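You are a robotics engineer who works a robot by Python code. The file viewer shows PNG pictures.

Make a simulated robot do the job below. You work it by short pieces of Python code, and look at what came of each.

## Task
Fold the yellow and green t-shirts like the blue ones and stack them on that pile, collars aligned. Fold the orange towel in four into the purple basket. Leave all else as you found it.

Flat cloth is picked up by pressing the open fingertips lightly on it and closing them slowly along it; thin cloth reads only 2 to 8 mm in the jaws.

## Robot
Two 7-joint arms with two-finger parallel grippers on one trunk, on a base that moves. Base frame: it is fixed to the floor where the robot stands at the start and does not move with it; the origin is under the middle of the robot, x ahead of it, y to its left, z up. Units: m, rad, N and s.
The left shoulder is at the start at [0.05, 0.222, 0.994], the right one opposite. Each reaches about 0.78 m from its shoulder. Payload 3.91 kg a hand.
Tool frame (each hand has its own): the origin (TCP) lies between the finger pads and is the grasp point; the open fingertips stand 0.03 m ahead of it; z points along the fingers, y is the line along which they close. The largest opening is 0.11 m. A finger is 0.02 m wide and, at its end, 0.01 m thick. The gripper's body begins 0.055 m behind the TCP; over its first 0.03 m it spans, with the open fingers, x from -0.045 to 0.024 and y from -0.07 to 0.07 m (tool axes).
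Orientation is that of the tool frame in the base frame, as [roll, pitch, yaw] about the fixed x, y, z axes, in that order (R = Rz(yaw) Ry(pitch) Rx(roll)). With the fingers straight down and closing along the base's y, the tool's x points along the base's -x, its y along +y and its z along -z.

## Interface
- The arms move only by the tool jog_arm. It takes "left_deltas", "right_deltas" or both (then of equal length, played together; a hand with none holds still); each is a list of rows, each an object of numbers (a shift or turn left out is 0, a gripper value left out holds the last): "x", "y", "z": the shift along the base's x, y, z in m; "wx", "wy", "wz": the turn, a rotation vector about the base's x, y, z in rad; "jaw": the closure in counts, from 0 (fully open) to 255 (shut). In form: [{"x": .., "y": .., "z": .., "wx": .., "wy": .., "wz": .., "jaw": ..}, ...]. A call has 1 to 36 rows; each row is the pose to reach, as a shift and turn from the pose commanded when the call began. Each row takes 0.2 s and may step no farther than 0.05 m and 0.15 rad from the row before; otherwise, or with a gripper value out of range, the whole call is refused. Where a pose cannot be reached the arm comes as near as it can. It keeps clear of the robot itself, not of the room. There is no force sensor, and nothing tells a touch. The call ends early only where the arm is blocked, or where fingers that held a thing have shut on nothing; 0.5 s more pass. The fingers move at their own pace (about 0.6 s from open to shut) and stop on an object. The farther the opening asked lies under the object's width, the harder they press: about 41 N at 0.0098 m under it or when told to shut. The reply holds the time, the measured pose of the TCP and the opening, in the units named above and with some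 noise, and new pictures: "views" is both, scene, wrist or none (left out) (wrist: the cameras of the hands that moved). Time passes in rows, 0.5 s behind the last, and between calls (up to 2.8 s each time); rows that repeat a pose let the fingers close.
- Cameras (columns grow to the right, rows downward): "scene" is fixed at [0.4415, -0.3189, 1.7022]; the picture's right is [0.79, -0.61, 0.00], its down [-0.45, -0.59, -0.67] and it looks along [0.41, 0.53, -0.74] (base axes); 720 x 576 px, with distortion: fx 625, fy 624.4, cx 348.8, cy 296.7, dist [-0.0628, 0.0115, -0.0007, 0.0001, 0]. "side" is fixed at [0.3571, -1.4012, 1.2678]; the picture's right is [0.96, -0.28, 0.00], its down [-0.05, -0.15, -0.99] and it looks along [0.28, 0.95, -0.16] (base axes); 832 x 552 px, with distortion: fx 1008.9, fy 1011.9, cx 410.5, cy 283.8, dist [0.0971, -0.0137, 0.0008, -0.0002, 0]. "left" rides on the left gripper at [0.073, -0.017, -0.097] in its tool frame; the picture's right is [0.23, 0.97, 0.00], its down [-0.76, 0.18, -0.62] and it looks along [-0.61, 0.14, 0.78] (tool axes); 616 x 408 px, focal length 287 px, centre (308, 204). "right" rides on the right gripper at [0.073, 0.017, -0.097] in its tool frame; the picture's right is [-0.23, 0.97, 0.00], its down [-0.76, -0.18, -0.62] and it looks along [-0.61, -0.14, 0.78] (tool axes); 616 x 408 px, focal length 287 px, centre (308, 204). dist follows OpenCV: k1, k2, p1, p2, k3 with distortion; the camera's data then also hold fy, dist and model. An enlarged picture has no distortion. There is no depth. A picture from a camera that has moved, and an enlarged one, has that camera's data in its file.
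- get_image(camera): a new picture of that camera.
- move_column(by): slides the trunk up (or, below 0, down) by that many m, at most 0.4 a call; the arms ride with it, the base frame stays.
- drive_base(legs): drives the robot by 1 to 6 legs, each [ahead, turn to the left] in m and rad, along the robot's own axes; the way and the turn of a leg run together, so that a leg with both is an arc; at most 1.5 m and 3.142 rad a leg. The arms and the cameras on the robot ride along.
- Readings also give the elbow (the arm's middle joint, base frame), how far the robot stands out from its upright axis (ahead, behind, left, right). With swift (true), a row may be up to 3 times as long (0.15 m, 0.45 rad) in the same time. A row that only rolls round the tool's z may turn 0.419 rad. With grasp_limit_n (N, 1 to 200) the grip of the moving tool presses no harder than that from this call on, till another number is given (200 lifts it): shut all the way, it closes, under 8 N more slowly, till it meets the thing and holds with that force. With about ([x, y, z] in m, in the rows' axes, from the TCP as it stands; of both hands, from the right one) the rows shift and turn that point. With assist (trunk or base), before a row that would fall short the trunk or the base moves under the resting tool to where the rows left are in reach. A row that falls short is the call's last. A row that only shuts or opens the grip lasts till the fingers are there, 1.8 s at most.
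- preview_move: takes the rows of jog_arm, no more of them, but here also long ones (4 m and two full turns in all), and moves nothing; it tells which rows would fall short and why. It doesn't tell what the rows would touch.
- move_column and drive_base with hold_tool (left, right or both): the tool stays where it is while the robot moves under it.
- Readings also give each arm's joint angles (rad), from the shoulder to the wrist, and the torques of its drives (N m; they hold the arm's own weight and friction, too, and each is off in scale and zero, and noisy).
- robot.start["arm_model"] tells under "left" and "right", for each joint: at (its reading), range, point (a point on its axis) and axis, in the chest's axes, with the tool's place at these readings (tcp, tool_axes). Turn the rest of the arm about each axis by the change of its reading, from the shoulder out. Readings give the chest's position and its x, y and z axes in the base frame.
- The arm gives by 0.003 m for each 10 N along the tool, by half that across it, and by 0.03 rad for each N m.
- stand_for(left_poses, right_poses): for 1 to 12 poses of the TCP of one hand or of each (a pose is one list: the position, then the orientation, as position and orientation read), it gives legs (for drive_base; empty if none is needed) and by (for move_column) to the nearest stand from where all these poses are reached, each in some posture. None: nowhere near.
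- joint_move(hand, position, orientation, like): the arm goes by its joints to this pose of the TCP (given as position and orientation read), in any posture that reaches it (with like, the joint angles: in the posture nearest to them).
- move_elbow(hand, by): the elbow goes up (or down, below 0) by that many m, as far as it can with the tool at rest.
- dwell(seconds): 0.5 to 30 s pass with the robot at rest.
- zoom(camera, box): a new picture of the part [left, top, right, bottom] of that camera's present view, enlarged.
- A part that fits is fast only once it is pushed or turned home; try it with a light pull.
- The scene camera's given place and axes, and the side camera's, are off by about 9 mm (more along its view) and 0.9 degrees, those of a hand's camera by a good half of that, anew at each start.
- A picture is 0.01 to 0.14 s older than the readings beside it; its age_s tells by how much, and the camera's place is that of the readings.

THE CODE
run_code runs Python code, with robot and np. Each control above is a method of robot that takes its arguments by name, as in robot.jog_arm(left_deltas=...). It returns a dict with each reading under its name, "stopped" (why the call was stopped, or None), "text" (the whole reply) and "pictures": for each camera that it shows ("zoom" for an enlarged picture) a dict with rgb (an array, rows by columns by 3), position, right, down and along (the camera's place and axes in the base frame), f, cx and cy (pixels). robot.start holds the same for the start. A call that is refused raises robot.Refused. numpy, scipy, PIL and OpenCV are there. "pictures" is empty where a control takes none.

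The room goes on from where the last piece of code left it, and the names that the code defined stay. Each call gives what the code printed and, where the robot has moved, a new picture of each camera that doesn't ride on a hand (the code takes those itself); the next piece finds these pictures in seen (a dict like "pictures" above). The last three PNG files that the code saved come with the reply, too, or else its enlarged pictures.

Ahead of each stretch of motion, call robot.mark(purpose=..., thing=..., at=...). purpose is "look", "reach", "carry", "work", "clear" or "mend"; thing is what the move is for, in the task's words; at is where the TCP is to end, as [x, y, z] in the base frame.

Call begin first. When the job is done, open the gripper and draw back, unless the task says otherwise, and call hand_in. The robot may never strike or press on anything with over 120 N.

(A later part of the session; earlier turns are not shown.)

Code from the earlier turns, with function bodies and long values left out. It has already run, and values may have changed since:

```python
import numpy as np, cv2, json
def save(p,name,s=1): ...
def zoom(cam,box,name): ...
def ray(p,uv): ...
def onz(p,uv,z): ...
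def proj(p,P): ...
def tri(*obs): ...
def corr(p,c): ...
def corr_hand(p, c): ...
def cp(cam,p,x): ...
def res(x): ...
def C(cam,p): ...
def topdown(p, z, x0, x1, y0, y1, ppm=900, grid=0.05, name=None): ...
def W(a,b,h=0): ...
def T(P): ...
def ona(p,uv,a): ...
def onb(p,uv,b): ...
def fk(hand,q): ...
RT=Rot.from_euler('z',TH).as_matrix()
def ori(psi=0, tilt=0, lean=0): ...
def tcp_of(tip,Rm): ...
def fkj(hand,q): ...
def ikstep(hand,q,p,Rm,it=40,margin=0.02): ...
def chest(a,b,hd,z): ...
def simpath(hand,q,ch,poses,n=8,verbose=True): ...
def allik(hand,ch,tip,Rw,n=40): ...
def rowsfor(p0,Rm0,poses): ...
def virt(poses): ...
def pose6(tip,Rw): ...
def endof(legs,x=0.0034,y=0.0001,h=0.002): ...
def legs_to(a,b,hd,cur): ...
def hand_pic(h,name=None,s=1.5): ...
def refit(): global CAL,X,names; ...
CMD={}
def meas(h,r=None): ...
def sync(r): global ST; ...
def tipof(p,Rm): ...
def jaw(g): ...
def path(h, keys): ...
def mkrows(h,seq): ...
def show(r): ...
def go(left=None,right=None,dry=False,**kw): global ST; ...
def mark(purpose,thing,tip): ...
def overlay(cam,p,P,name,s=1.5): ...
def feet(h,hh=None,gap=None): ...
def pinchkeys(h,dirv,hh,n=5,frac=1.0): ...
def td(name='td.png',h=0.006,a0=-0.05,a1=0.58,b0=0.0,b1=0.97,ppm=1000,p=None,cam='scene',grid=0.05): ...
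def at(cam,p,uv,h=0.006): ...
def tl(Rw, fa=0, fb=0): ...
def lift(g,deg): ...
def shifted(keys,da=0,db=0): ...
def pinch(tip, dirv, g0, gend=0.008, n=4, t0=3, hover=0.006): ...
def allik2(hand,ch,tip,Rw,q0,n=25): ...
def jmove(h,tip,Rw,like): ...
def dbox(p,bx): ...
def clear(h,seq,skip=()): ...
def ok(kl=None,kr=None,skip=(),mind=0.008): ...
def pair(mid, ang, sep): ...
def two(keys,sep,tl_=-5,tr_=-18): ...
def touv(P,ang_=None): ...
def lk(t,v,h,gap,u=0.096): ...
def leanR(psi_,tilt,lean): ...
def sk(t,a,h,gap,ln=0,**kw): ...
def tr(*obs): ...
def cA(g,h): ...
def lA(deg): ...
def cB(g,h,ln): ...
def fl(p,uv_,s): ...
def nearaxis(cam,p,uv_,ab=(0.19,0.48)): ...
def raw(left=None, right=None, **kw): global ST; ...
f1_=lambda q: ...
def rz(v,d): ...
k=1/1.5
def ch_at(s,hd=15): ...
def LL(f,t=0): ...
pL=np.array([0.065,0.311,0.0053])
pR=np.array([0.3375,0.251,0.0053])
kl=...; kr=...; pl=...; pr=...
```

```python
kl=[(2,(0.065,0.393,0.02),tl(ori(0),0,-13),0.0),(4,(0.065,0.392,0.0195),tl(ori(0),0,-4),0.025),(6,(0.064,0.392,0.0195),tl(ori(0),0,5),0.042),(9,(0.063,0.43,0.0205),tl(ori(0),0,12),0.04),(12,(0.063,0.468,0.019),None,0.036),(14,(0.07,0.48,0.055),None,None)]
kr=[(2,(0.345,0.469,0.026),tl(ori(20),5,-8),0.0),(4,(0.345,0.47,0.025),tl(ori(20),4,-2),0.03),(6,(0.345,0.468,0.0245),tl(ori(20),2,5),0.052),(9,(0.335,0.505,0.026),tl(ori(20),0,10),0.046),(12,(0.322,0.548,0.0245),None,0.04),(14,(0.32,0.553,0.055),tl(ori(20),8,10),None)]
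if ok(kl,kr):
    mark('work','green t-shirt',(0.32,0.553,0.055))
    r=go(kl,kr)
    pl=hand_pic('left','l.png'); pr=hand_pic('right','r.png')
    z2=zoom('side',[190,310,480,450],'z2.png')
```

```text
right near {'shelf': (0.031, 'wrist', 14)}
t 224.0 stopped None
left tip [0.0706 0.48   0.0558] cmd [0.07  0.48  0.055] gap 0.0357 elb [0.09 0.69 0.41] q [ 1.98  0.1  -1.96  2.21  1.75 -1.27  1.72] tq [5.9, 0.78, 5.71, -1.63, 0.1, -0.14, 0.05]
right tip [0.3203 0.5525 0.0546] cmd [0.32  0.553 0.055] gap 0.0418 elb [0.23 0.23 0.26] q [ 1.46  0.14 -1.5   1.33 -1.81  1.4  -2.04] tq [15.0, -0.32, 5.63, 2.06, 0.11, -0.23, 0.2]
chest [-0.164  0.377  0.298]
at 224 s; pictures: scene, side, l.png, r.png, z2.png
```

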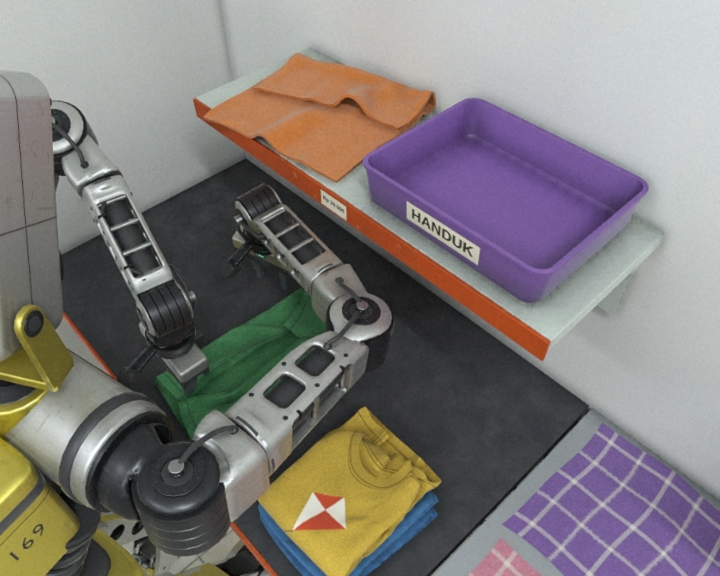

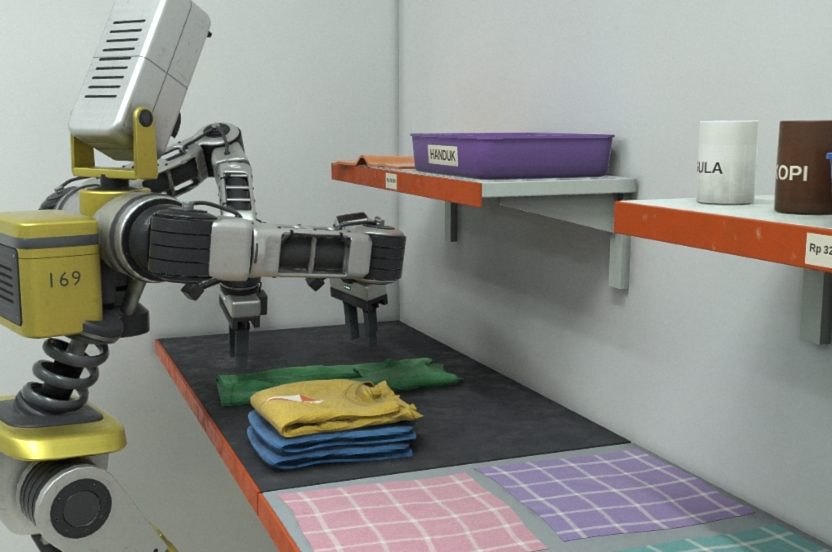

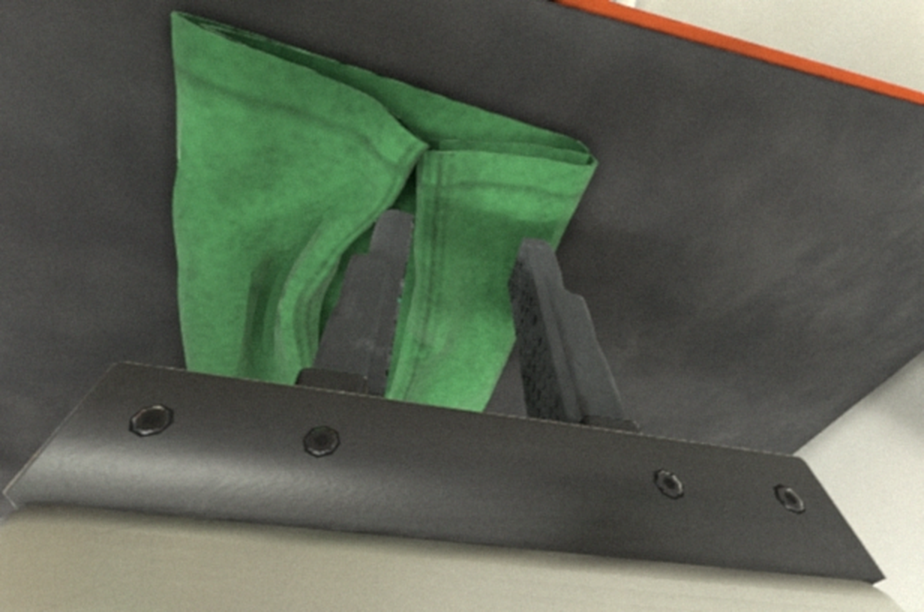

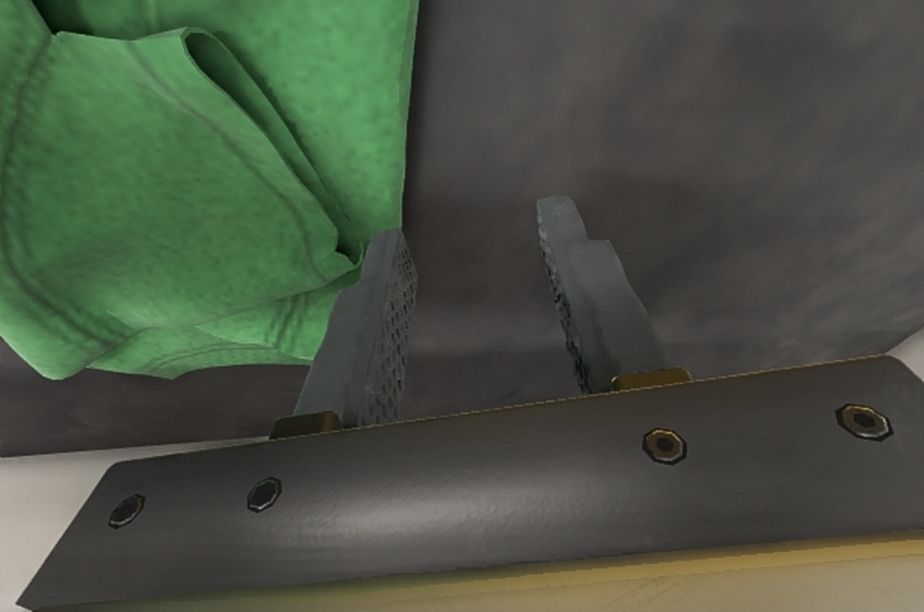

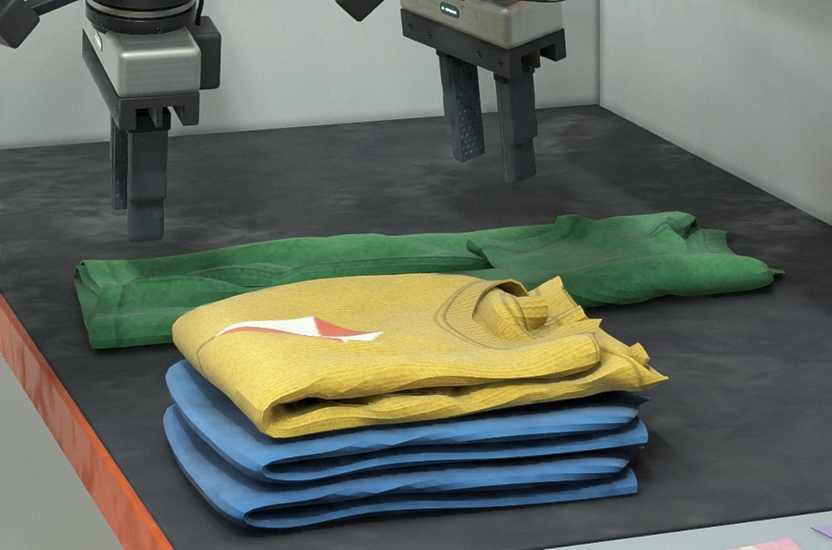

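```python
td('td1.png',h=0.012,a0=0.0,a1=0.22,b0=0.3,b1=0.60,ppm=3000,p=pl,cam='left',grid=0.02)
td('td2.png',h=0.012,a0=0.24,a1=0.50,b0=0.3,b1=0.60,ppm=3000,p=pr,cam='right',grid=0.02)
td('td.png',h=0.012,a0=-0.02,a1=0.56,b0=0.15,b1=0.7,ppm=1500)
cs=C('side',z2)
for uv in[(90,348),(170,343),(620,303),(700,296),(770,286)]: print(at('side',z2,uv,0.005))
```

```text
[0.025 0.395 0.005]
[0.07  0.388 0.005]
[0.341 0.375 0.005]
[0.392 0.373 0.005]
[0.441 0.379 0.005]
at 224 s; pictures: td1.png, td2.png, td.png
```

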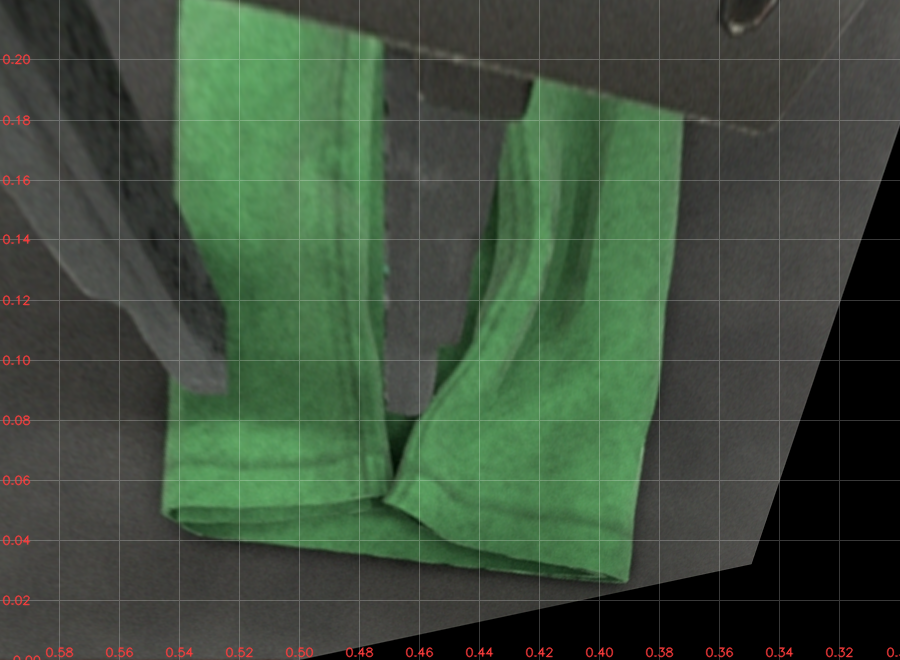

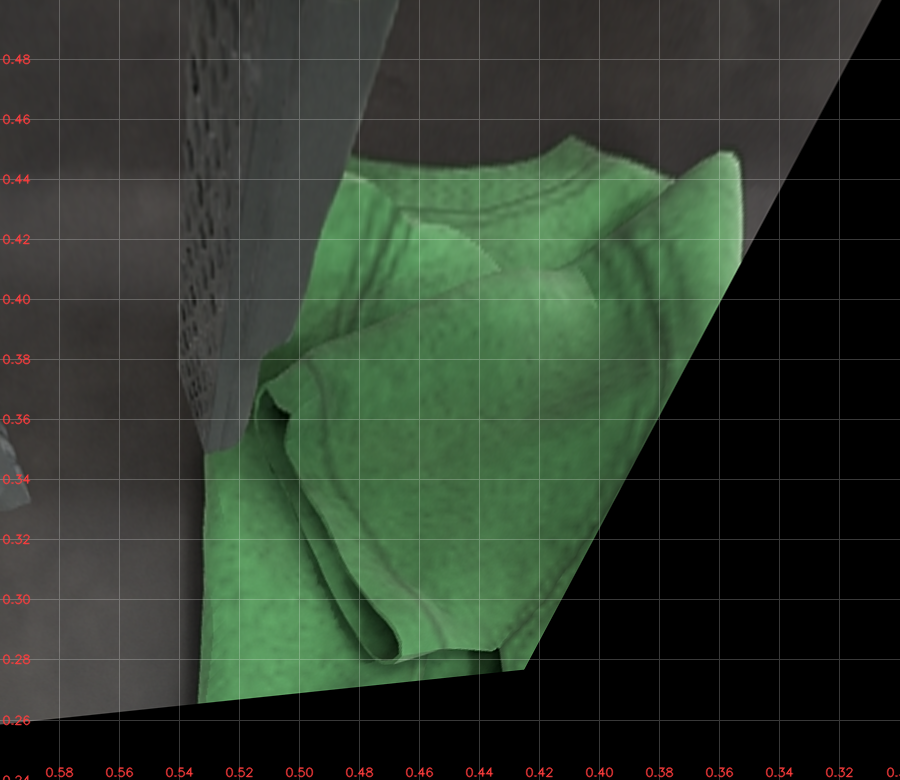

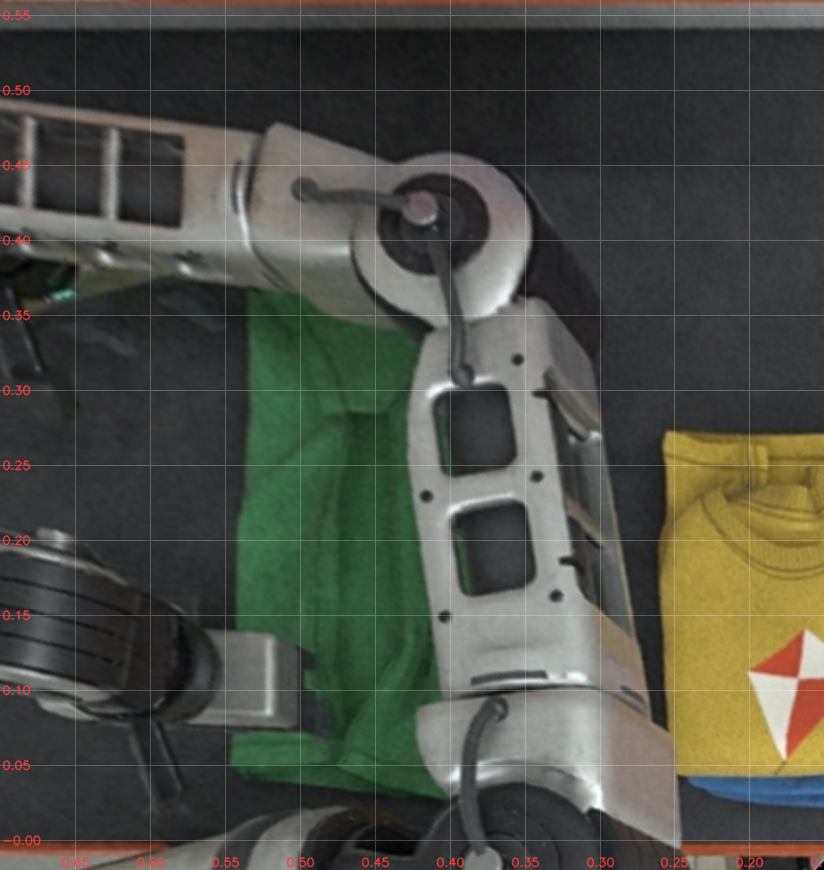

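```python
mid0=np.array([0.0675,0.4675,0.042]); sep=0.127
a_,b_=pair(mid0,82,sep)
kl=[(7,(0.075,0.52,0.055),ori(-50,4),0.042),(14,a_,ori(-98,9),0.047)]
kr=[(4,(0.29,0.45,0.06),tl(ori(-8),8,8),None),(9,(0.17,0.395,0.06),tl(ori(-52),3,5),None),(16,b_,ori(-98,-5),0.047)]
if ok(kl,kr):
    mark('reach','green t-shirt',b_)
    r=go(kl,kr)
    pl=hand_pic('left'); pr=hand_pic('right')
    overlay('left',pl,feet('left',0.009),'l.png'); overlay('right',pr,feet('right',0.009),'r.png')
    td('td.png',h=0.012,a0=-0.02,a1=0.56,b0=0.15,b1=0.7,ppm=1500)
```

```text
right step 0.031 rot 0.155
right near {'shelf': (0.03, 'wrist', 2)}
at 224 s; pictures: scene, side
```

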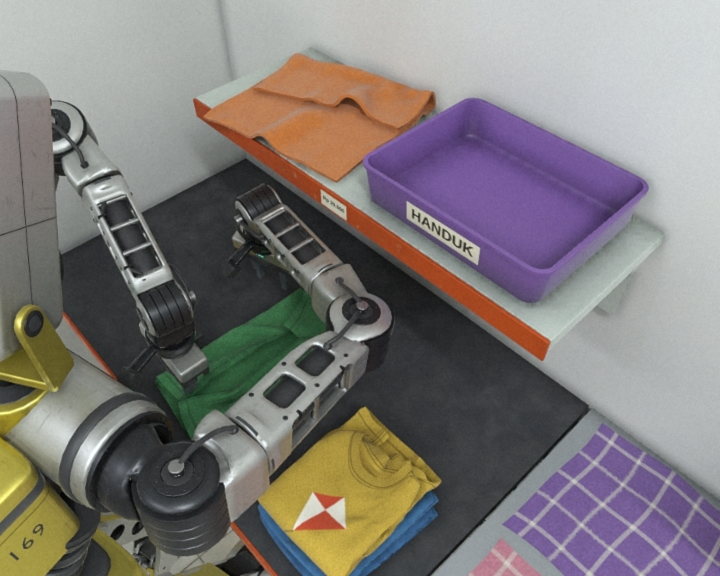

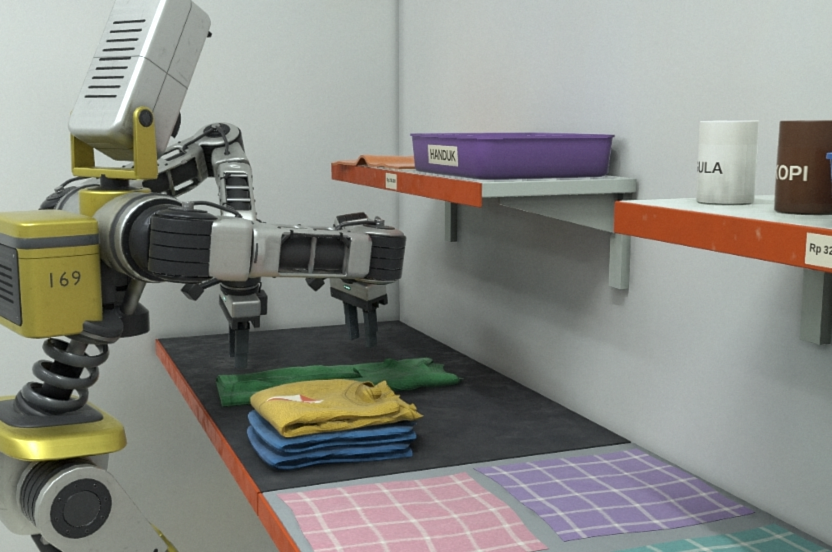

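```python
kr=[(4,(0.29,0.45,0.06),tl(ori(-8),8,8),None),(10,(0.17,0.395,0.06),tl(ori(-53),3,5),None),(16,b_,ori(-98,-5),0.047)]
if ok(kl,kr):
    mark('reach','green t-shirt',b_)
    r=go(kl,kr)
    pl=hand_pic('left'); pr=hand_pic('right')
    overlay('left',pl,feet('left',0.009),'l.png'); overlay('right',pr,feet('right',0.009),'r.png')
    td('td.png',h=0.012,a0=-0.02,a1=0.56,b0=0.15,b1=0.7,ppm=1500)
```

```text
right near {'shelf': (0.03, 'wrist', 1)}
t 227.8 stopped None
left tip [0.077  0.5301 0.0419] cmd [0.0763 0.5304 0.042 ] gap 0.0479 elb [0.02 0.82 0.37] q [ 1.89  0.64 -2.05  2.36  1.61 -1.04 -0.33] tq [6.33, -0.97, 6.29, -0.46, 0.04, 0.15, 0.05]
right tip [0.0581 0.4042 0.0417] cmd [0.0587 0.4046 0.042 ] gap 0.0476 elb [0.22 0.16 0.2 ] q [ 1.22  0.37 -1.46  2.44 -1.88  1.75  0.83] tq [9.3, 1.24, 4.17, 2.64, 0.1, -0.2, 0.22]
chest [-0.164  0.377  0.297]
at 228 s; pictures: scene, side, l.png, r.png, td.png
```

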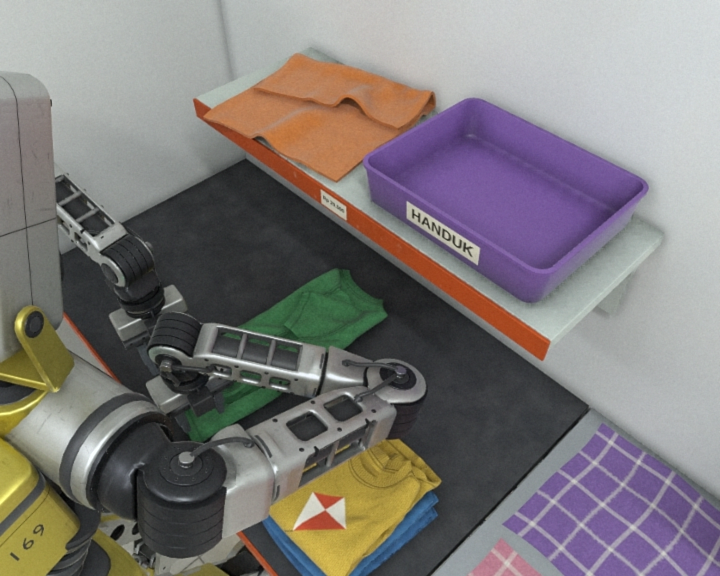

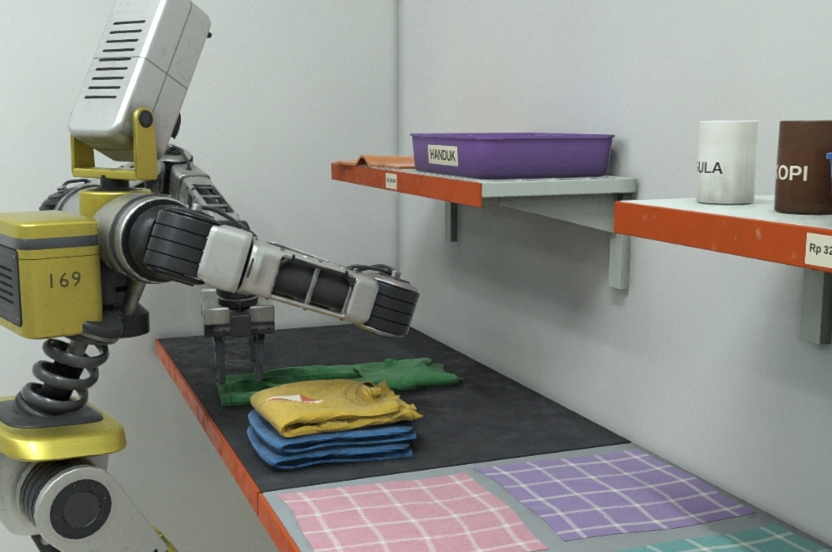

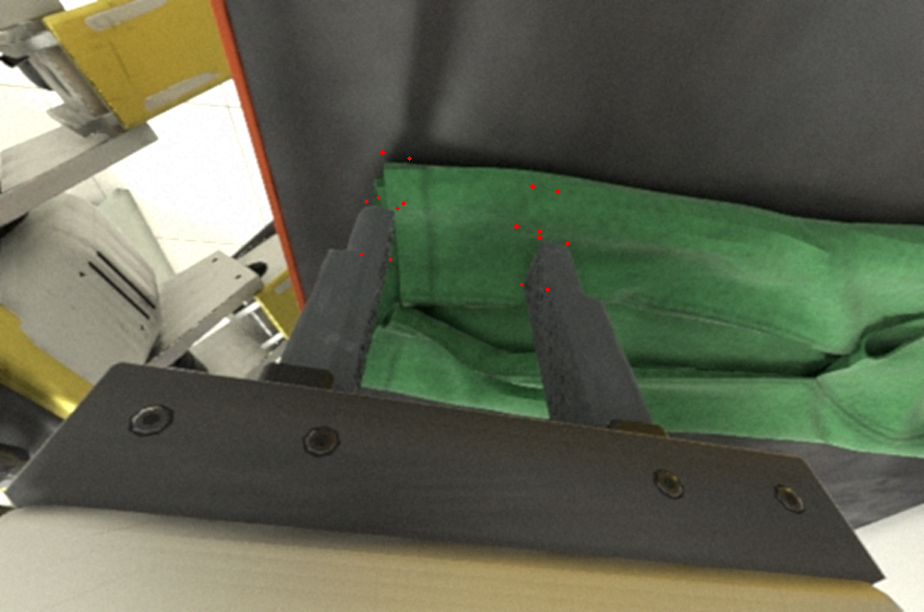

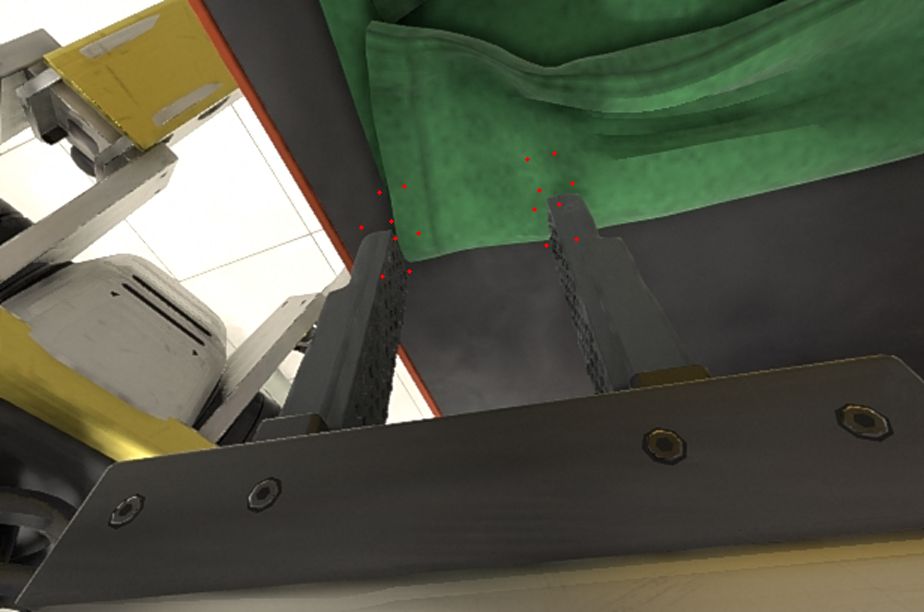

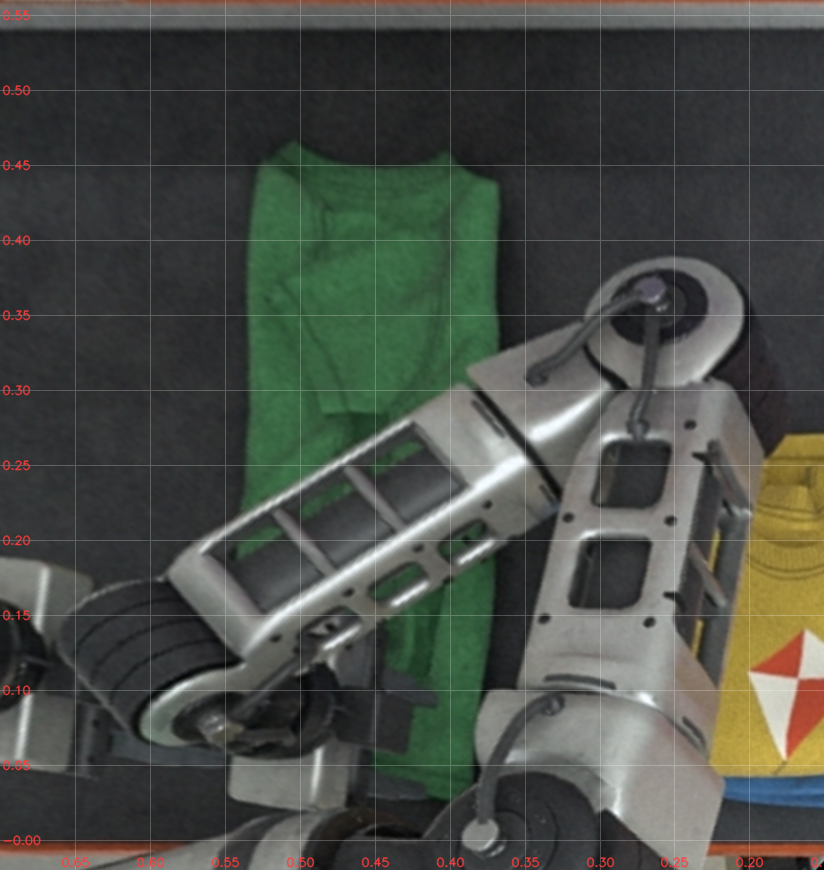

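```python
dv=(np.cos(np.radians(-8)),np.sin(np.radians(-8)))
pL=np.array([0.0745,0.528,0.0082]); pR=np.array([0.0585,0.406,0.0077])
kl=pinch(pL,dv,0.047,gend=0.008,n=5,t0=3); kr=pinch(pR,dv,0.047,gend=0.008,n=5,t0=3)
if ok(kl,kr):
    mark('reach','green t-shirt',pR)
    r=go(kl,kr)
    print(tipof(*CMD['left']),tipof(*CMD['right']))
    if min(r['left_finger_gap'],r['right_finger_gap'])>0.002:
        kl,kr=two([(3,(0.105,0.462,0.05),83,dict(lean=0)),(6,(0.16,0.458,0.10),85,dict(lean=-10))],0.123,8,-7)
        print([ (RT.T@k_[2][:,2]).round(2) for k_ in kl])
        pl=hand_pic('left','l.png'); pr=hand_pic('right','r.png')
```

```text
t 230.0 stopped None
left tip [0.094  0.5248 0.0095] cmd [0.0938 0.5253 0.0082] gap 0.0037 elb [0.03 0.81 0.35] q [ 1.81  0.57 -2.1   2.26  1.53 -0.99 -0.33] tq [6.03, -0.44, 5.13, -0.49, -0.2, 0.08, 0.04]
right tip [0.0775 0.4034 0.0092] cmd [0.0778 0.4033 0.0077] gap 0.0082 elb [0.22 0.14 0.19] q [ 1.17  0.44 -1.54  2.37 -1.99  1.67  0.72] tq [8.6, 1.21, 3.26, 2.71, -0.14, 0.08, 0.17]
chest [-0.164  0.377  0.296]
[0.09381023 0.52528612 0.0082    ] [0.07781023 0.40328612 0.0077    ]
[array([-0.02, -0.14, -0.99]), array([ 0.16, -0.15, -0.98])]
at 230 s; pictures: scene, side, l.png, r.png
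```

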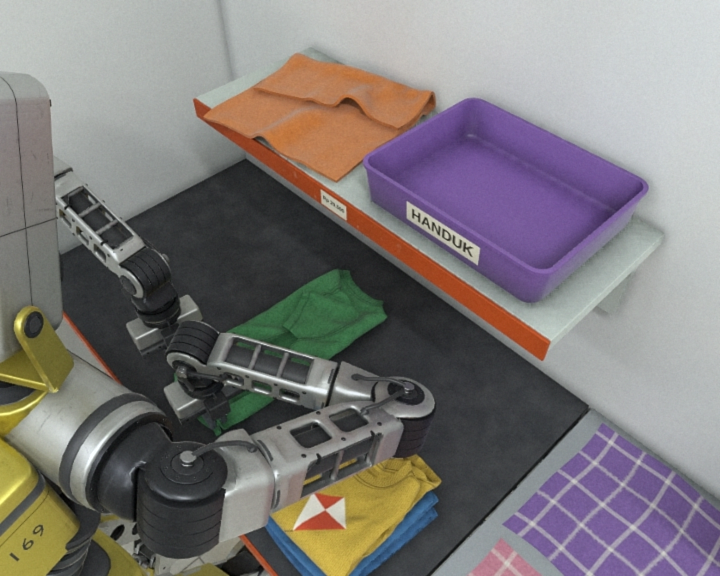

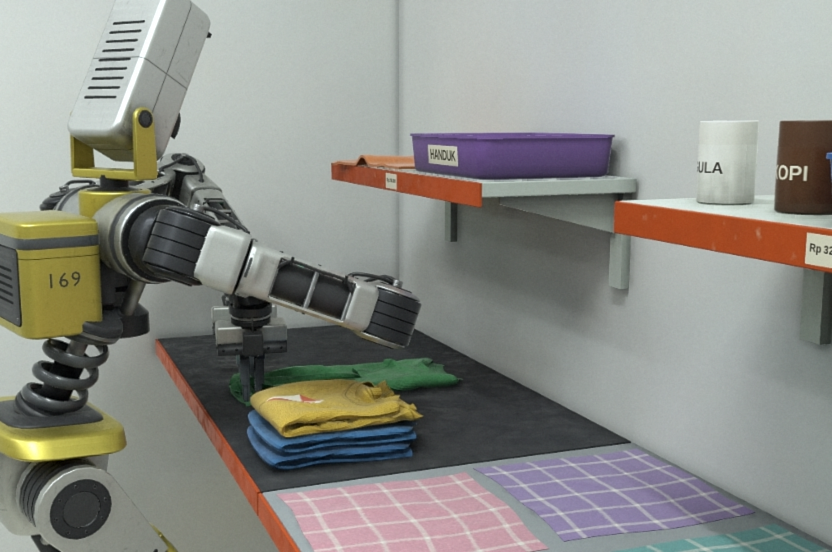

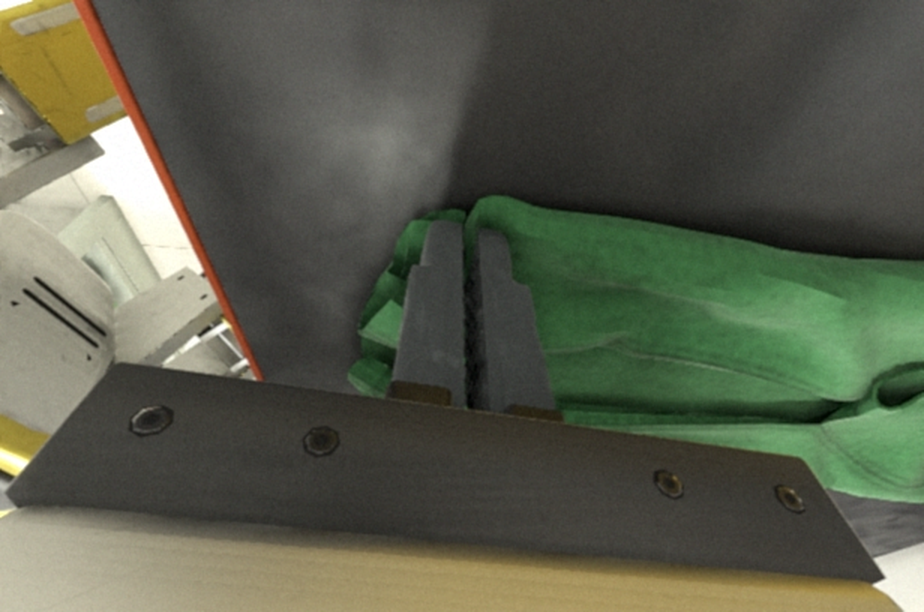

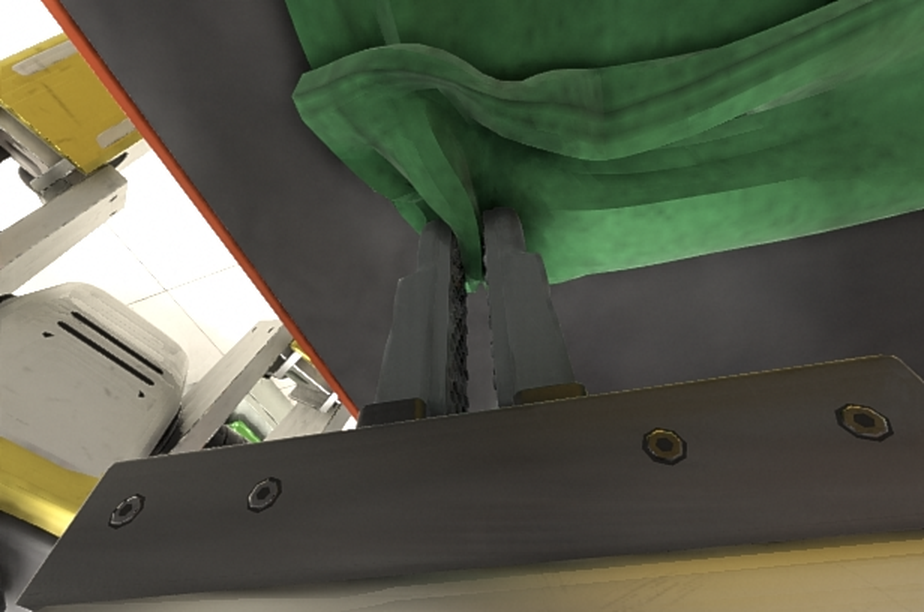

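```python
keys=[(3,(0.10,0.463,0.05),83,dict(lean=-1)),(6,(0.155,0.459,0.105),84,dict(lean=-13)),(9,(0.235,0.454,0.128),86,dict(lean=-29)),(12,(0.315,0.450,0.10),88,dict(lean=-32)),(15,(0.372,0.449,0.062),89,dict(lean=-21)),(18,(0.396,0.449,0.038),89,dict(lean=-10))]
kl,kr=two(keys,0.123,7,-7)
if ok(kl,kr):
    mark('work','green t-shirt',kr[-1][1])
    r=go(kl,kr)
    pl=hand_pic('left','l.png'); pr=hand_pic('right','r.png')
    z2=zoom('side',[290,310,490,430],'z2.png')
```

```text
left near {'shelf': (0.034, 'wrist', 15)}
right near {'shelf': (0.025, 'elbow', 9)}
t 234.2 stopped None
left tip [0.3977 0.5106 0.0382] cmd [0.3971 0.5105 0.038 ] gap 0.0034 elb [0.11 0.68 0.31] q [ 1.63  0.06 -1.88  0.96  1.8  -1.14 -1.  ] tq [10.0, -1.02, 6.71, -1.94, 0.06, 0.17, 0.01]
right tip [0.3947 0.3872 0.0399] cmd [0.3949 0.3875 0.04  ] gap 0.0051 elb [0.23 0.1  0.27] q [ 1.46  0.58 -1.55  1.5  -1.78  1.35 -0.36] tq [14.71, 0.75, 5.39, 2.22, -0.08, -0.08, 0.19]
chest [-0.164  0.378  0.298]
at 234 s; pictures: scene, side, l.png, r.png, z2.png
```

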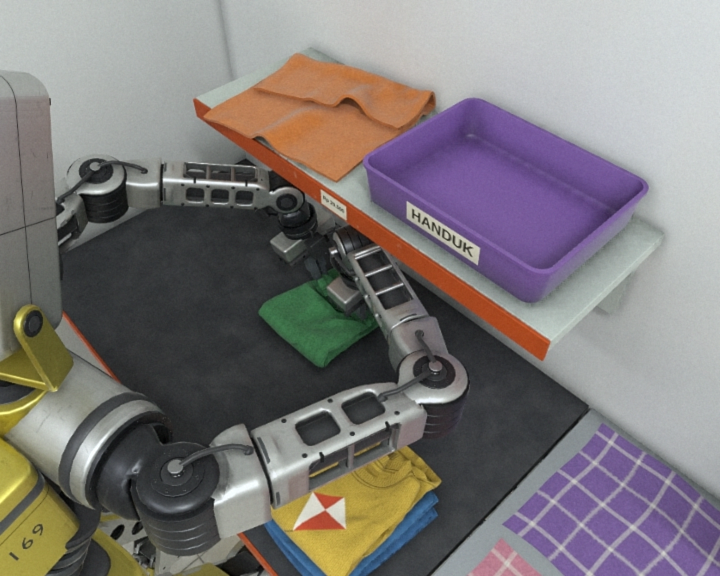

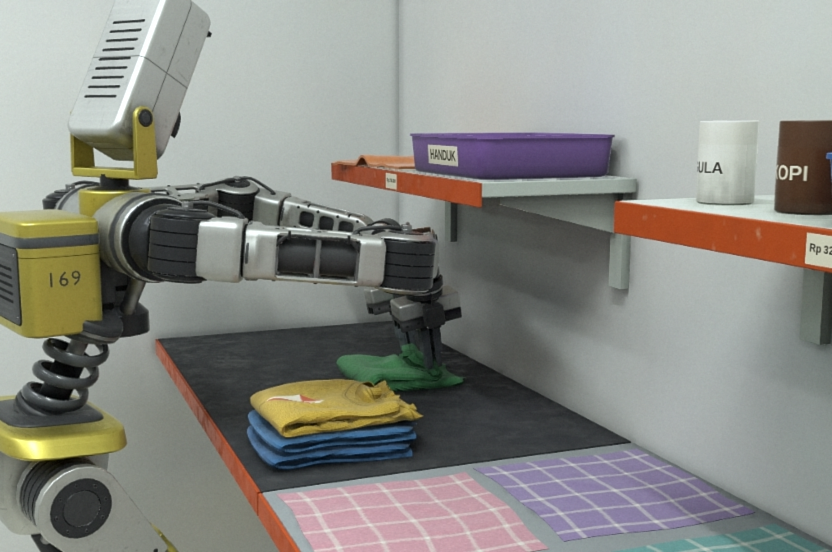

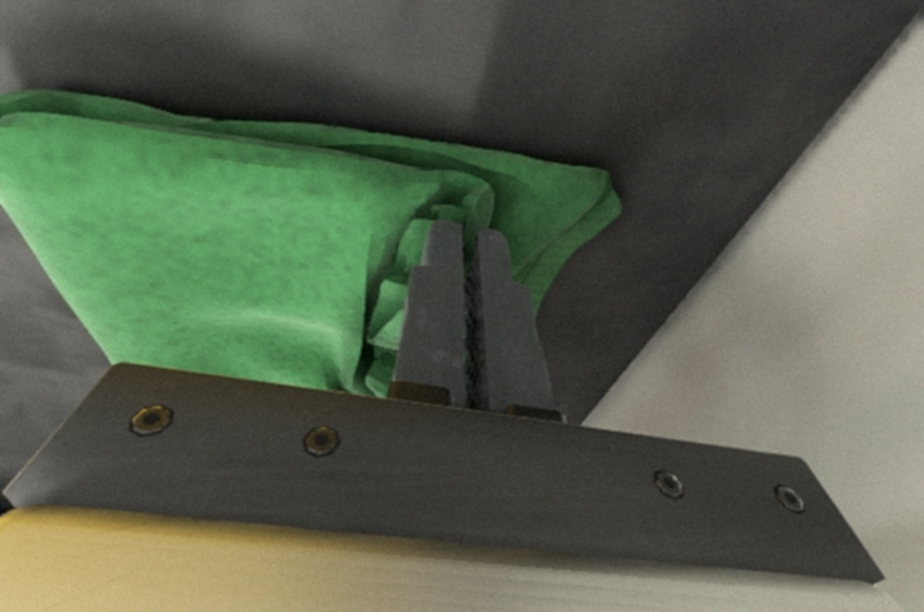

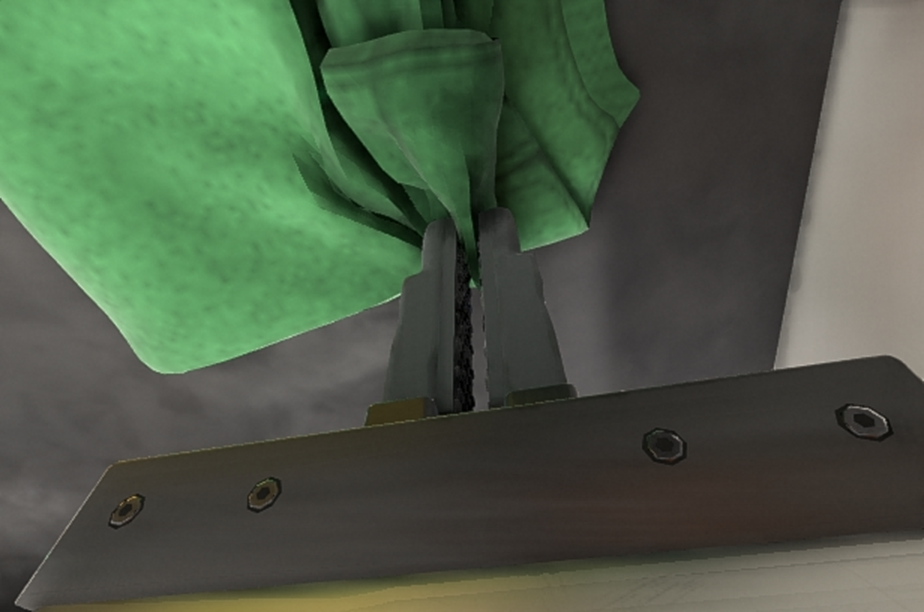

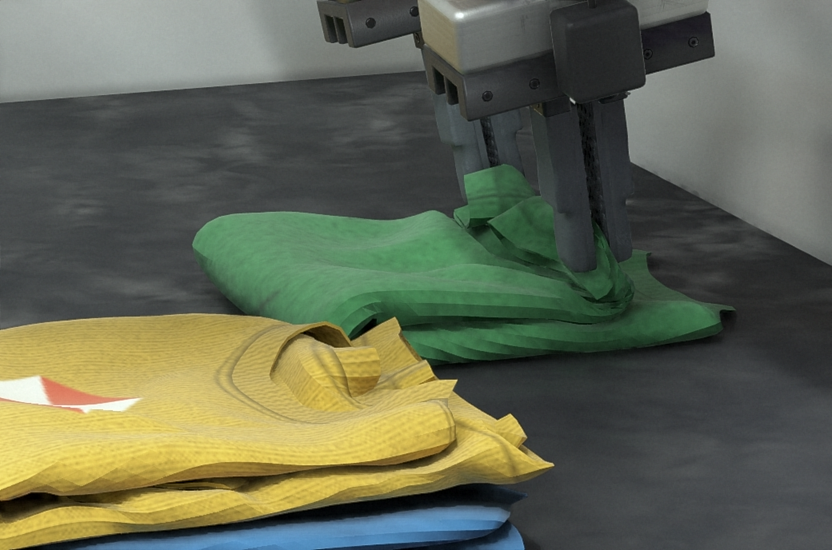

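```python
z1=zoom('scene',[245,250,405,378],'z1.png')
print('foldR',tr(('scene',z1,(350,520)),('right',pr,(150*k,368*k))))
print('foldL',tr(('scene',z1,(66,275)),('side',z2,(195,240))))
print('collarR',at('right',pr,(638*k,95*k),0.008),'cornerR',at('right',pr,(588*k,232*k),0.012),'collarL',at('left',pl,(620*k,207*k),0.012),'cornerL',at('left',pl,(608*k,172*k),0.014))
cs=C('side',z2)
for uv,b_ in[((400,292),0.375),((500,293),0.38),((560,303),0.38),((632,300),0.385),((250,212),0.52),((380,220),0.51),((435,211),0.50),((500,165),0.47)]: print(uv,onb(cs,uv,b_).round(3))
td('td.png',h=0.02,a0=0.15,a1=0.52,b0=0.28,b1=0.62,ppm=2200)
```

```text
foldR (array([0.268, 0.362, 0.025]), [0.0048, 0.0048])
foldL (array([0.264, 0.529, 0.027]), [0.0012, 0.0012])
collarR [0.469 0.408 0.008] cornerR [0.444 0.362 0.012] collarL [0.468 0.517 0.012] cornerL [0.453 0.533 0.014]
(400, 292) [0.303 0.375 0.036]
(500, 293) [0.35 0.38 0.03]
(560, 303) [0.377 0.38  0.023]
(632, 300) [0.411 0.385 0.02 ]
(250, 212) [0.286 0.52  0.039]
(380, 220) [0.343 0.51  0.033]
(435, 211) [0.365 0.5   0.037]
(500, 165) [0.385 0.47  0.063]
at 234 s; pictures: z1.png, td.png
```

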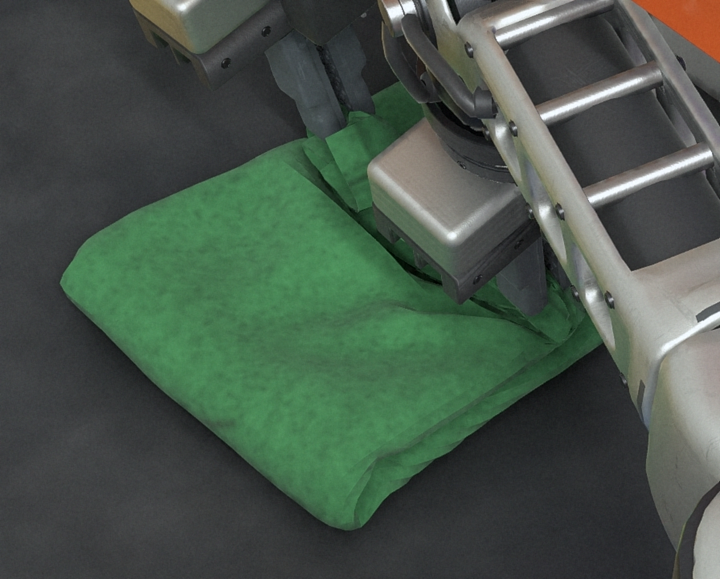

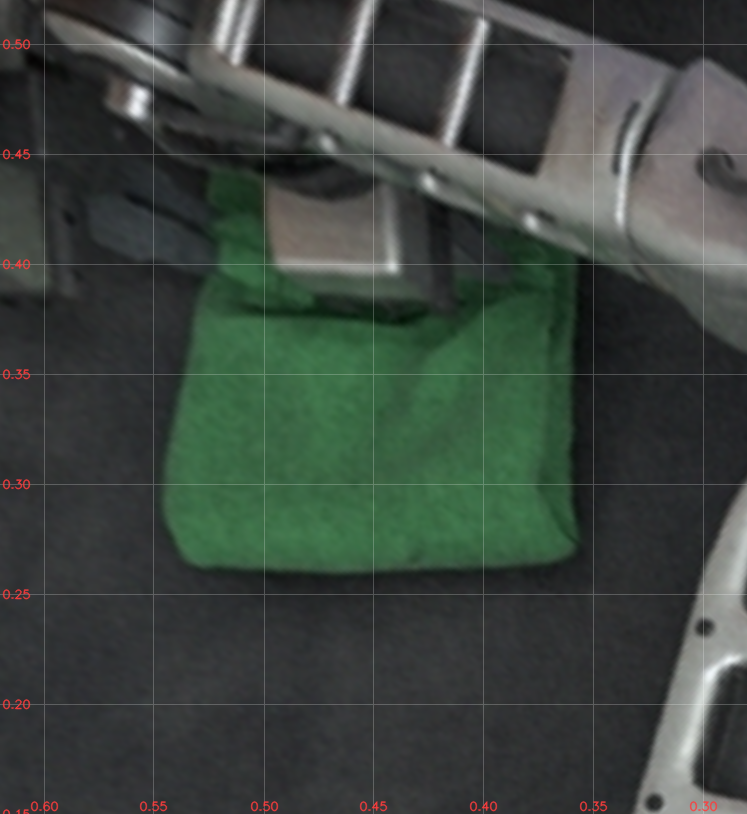

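```python
def nf(an,hn,b,g,lam,t):
    e=g/2+0.008; return (an+e*np.cos(np.radians(lam)),b,hn+e*np.sin(np.radians(lam))+0.01*abs(np.sin(np.radians(t))))
def strokeK(b,t,hs):
    S=[(2,0.378,0.036,0.025,13),(5,0.352,0.035,0.075,20),(7,0.353,hs[0],0.075,20),(11,0.41,hs[1],0.05,24),(15,0.476,hs[2],0.02,30),(17,0.478,0.055,0.02,36)]
    return [(i,nf(an,hn,b,g,lam,t),LL(lam,t),g) for i,an,hn,g,lam in S]
kl=strokeK(0.51,7,(0.030,0.026,0.021)); kr=strokeK(0.388,-7,(0.027,0.0245,0.021))
if ok(kl,kr):
    mark('work','green t-shirt',kr[-1][1])
    r=go(kl,kr)
    pl=hand_pic('left','l.png'); pr=hand_pic('right','r.png')
    z2=zoom('side',[310,320,510,440],'z2.png')
```

```text
left near {'shelf': (0.037, 'fore', 4)}
right near {'shelf': (0.032, 'elbow', 17), 'back': (0.039, 'body', 15)}
t 238.0 stopped None
left tip [0.4929 0.5099 0.0671] cmd [0.4926 0.51   0.0668] gap 0.0201 elb [0.12 0.67 0.31] q [ 1.64  0.02 -1.95  0.9   1.54 -0.74 -0.87] tq [10.3, -0.73, 6.49, -2.67, -0.09, 0.32, 0.01]
right tip [0.4931 0.3875 0.0665] cmd [0.4926 0.388  0.0668] gap 0.0201 elb [0.23 0.11 0.27] q [ 1.48  0.56 -1.61  1.45 -2.21  1.14 -0.3 ] tq [15.2, 1.42, 6.09, 2.28, -0.36, -0.3, 0.23]
chest [-0.164  0.377  0.297]
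at 238 s; pictures: scene, side, l.png, r.png, z2.png
```

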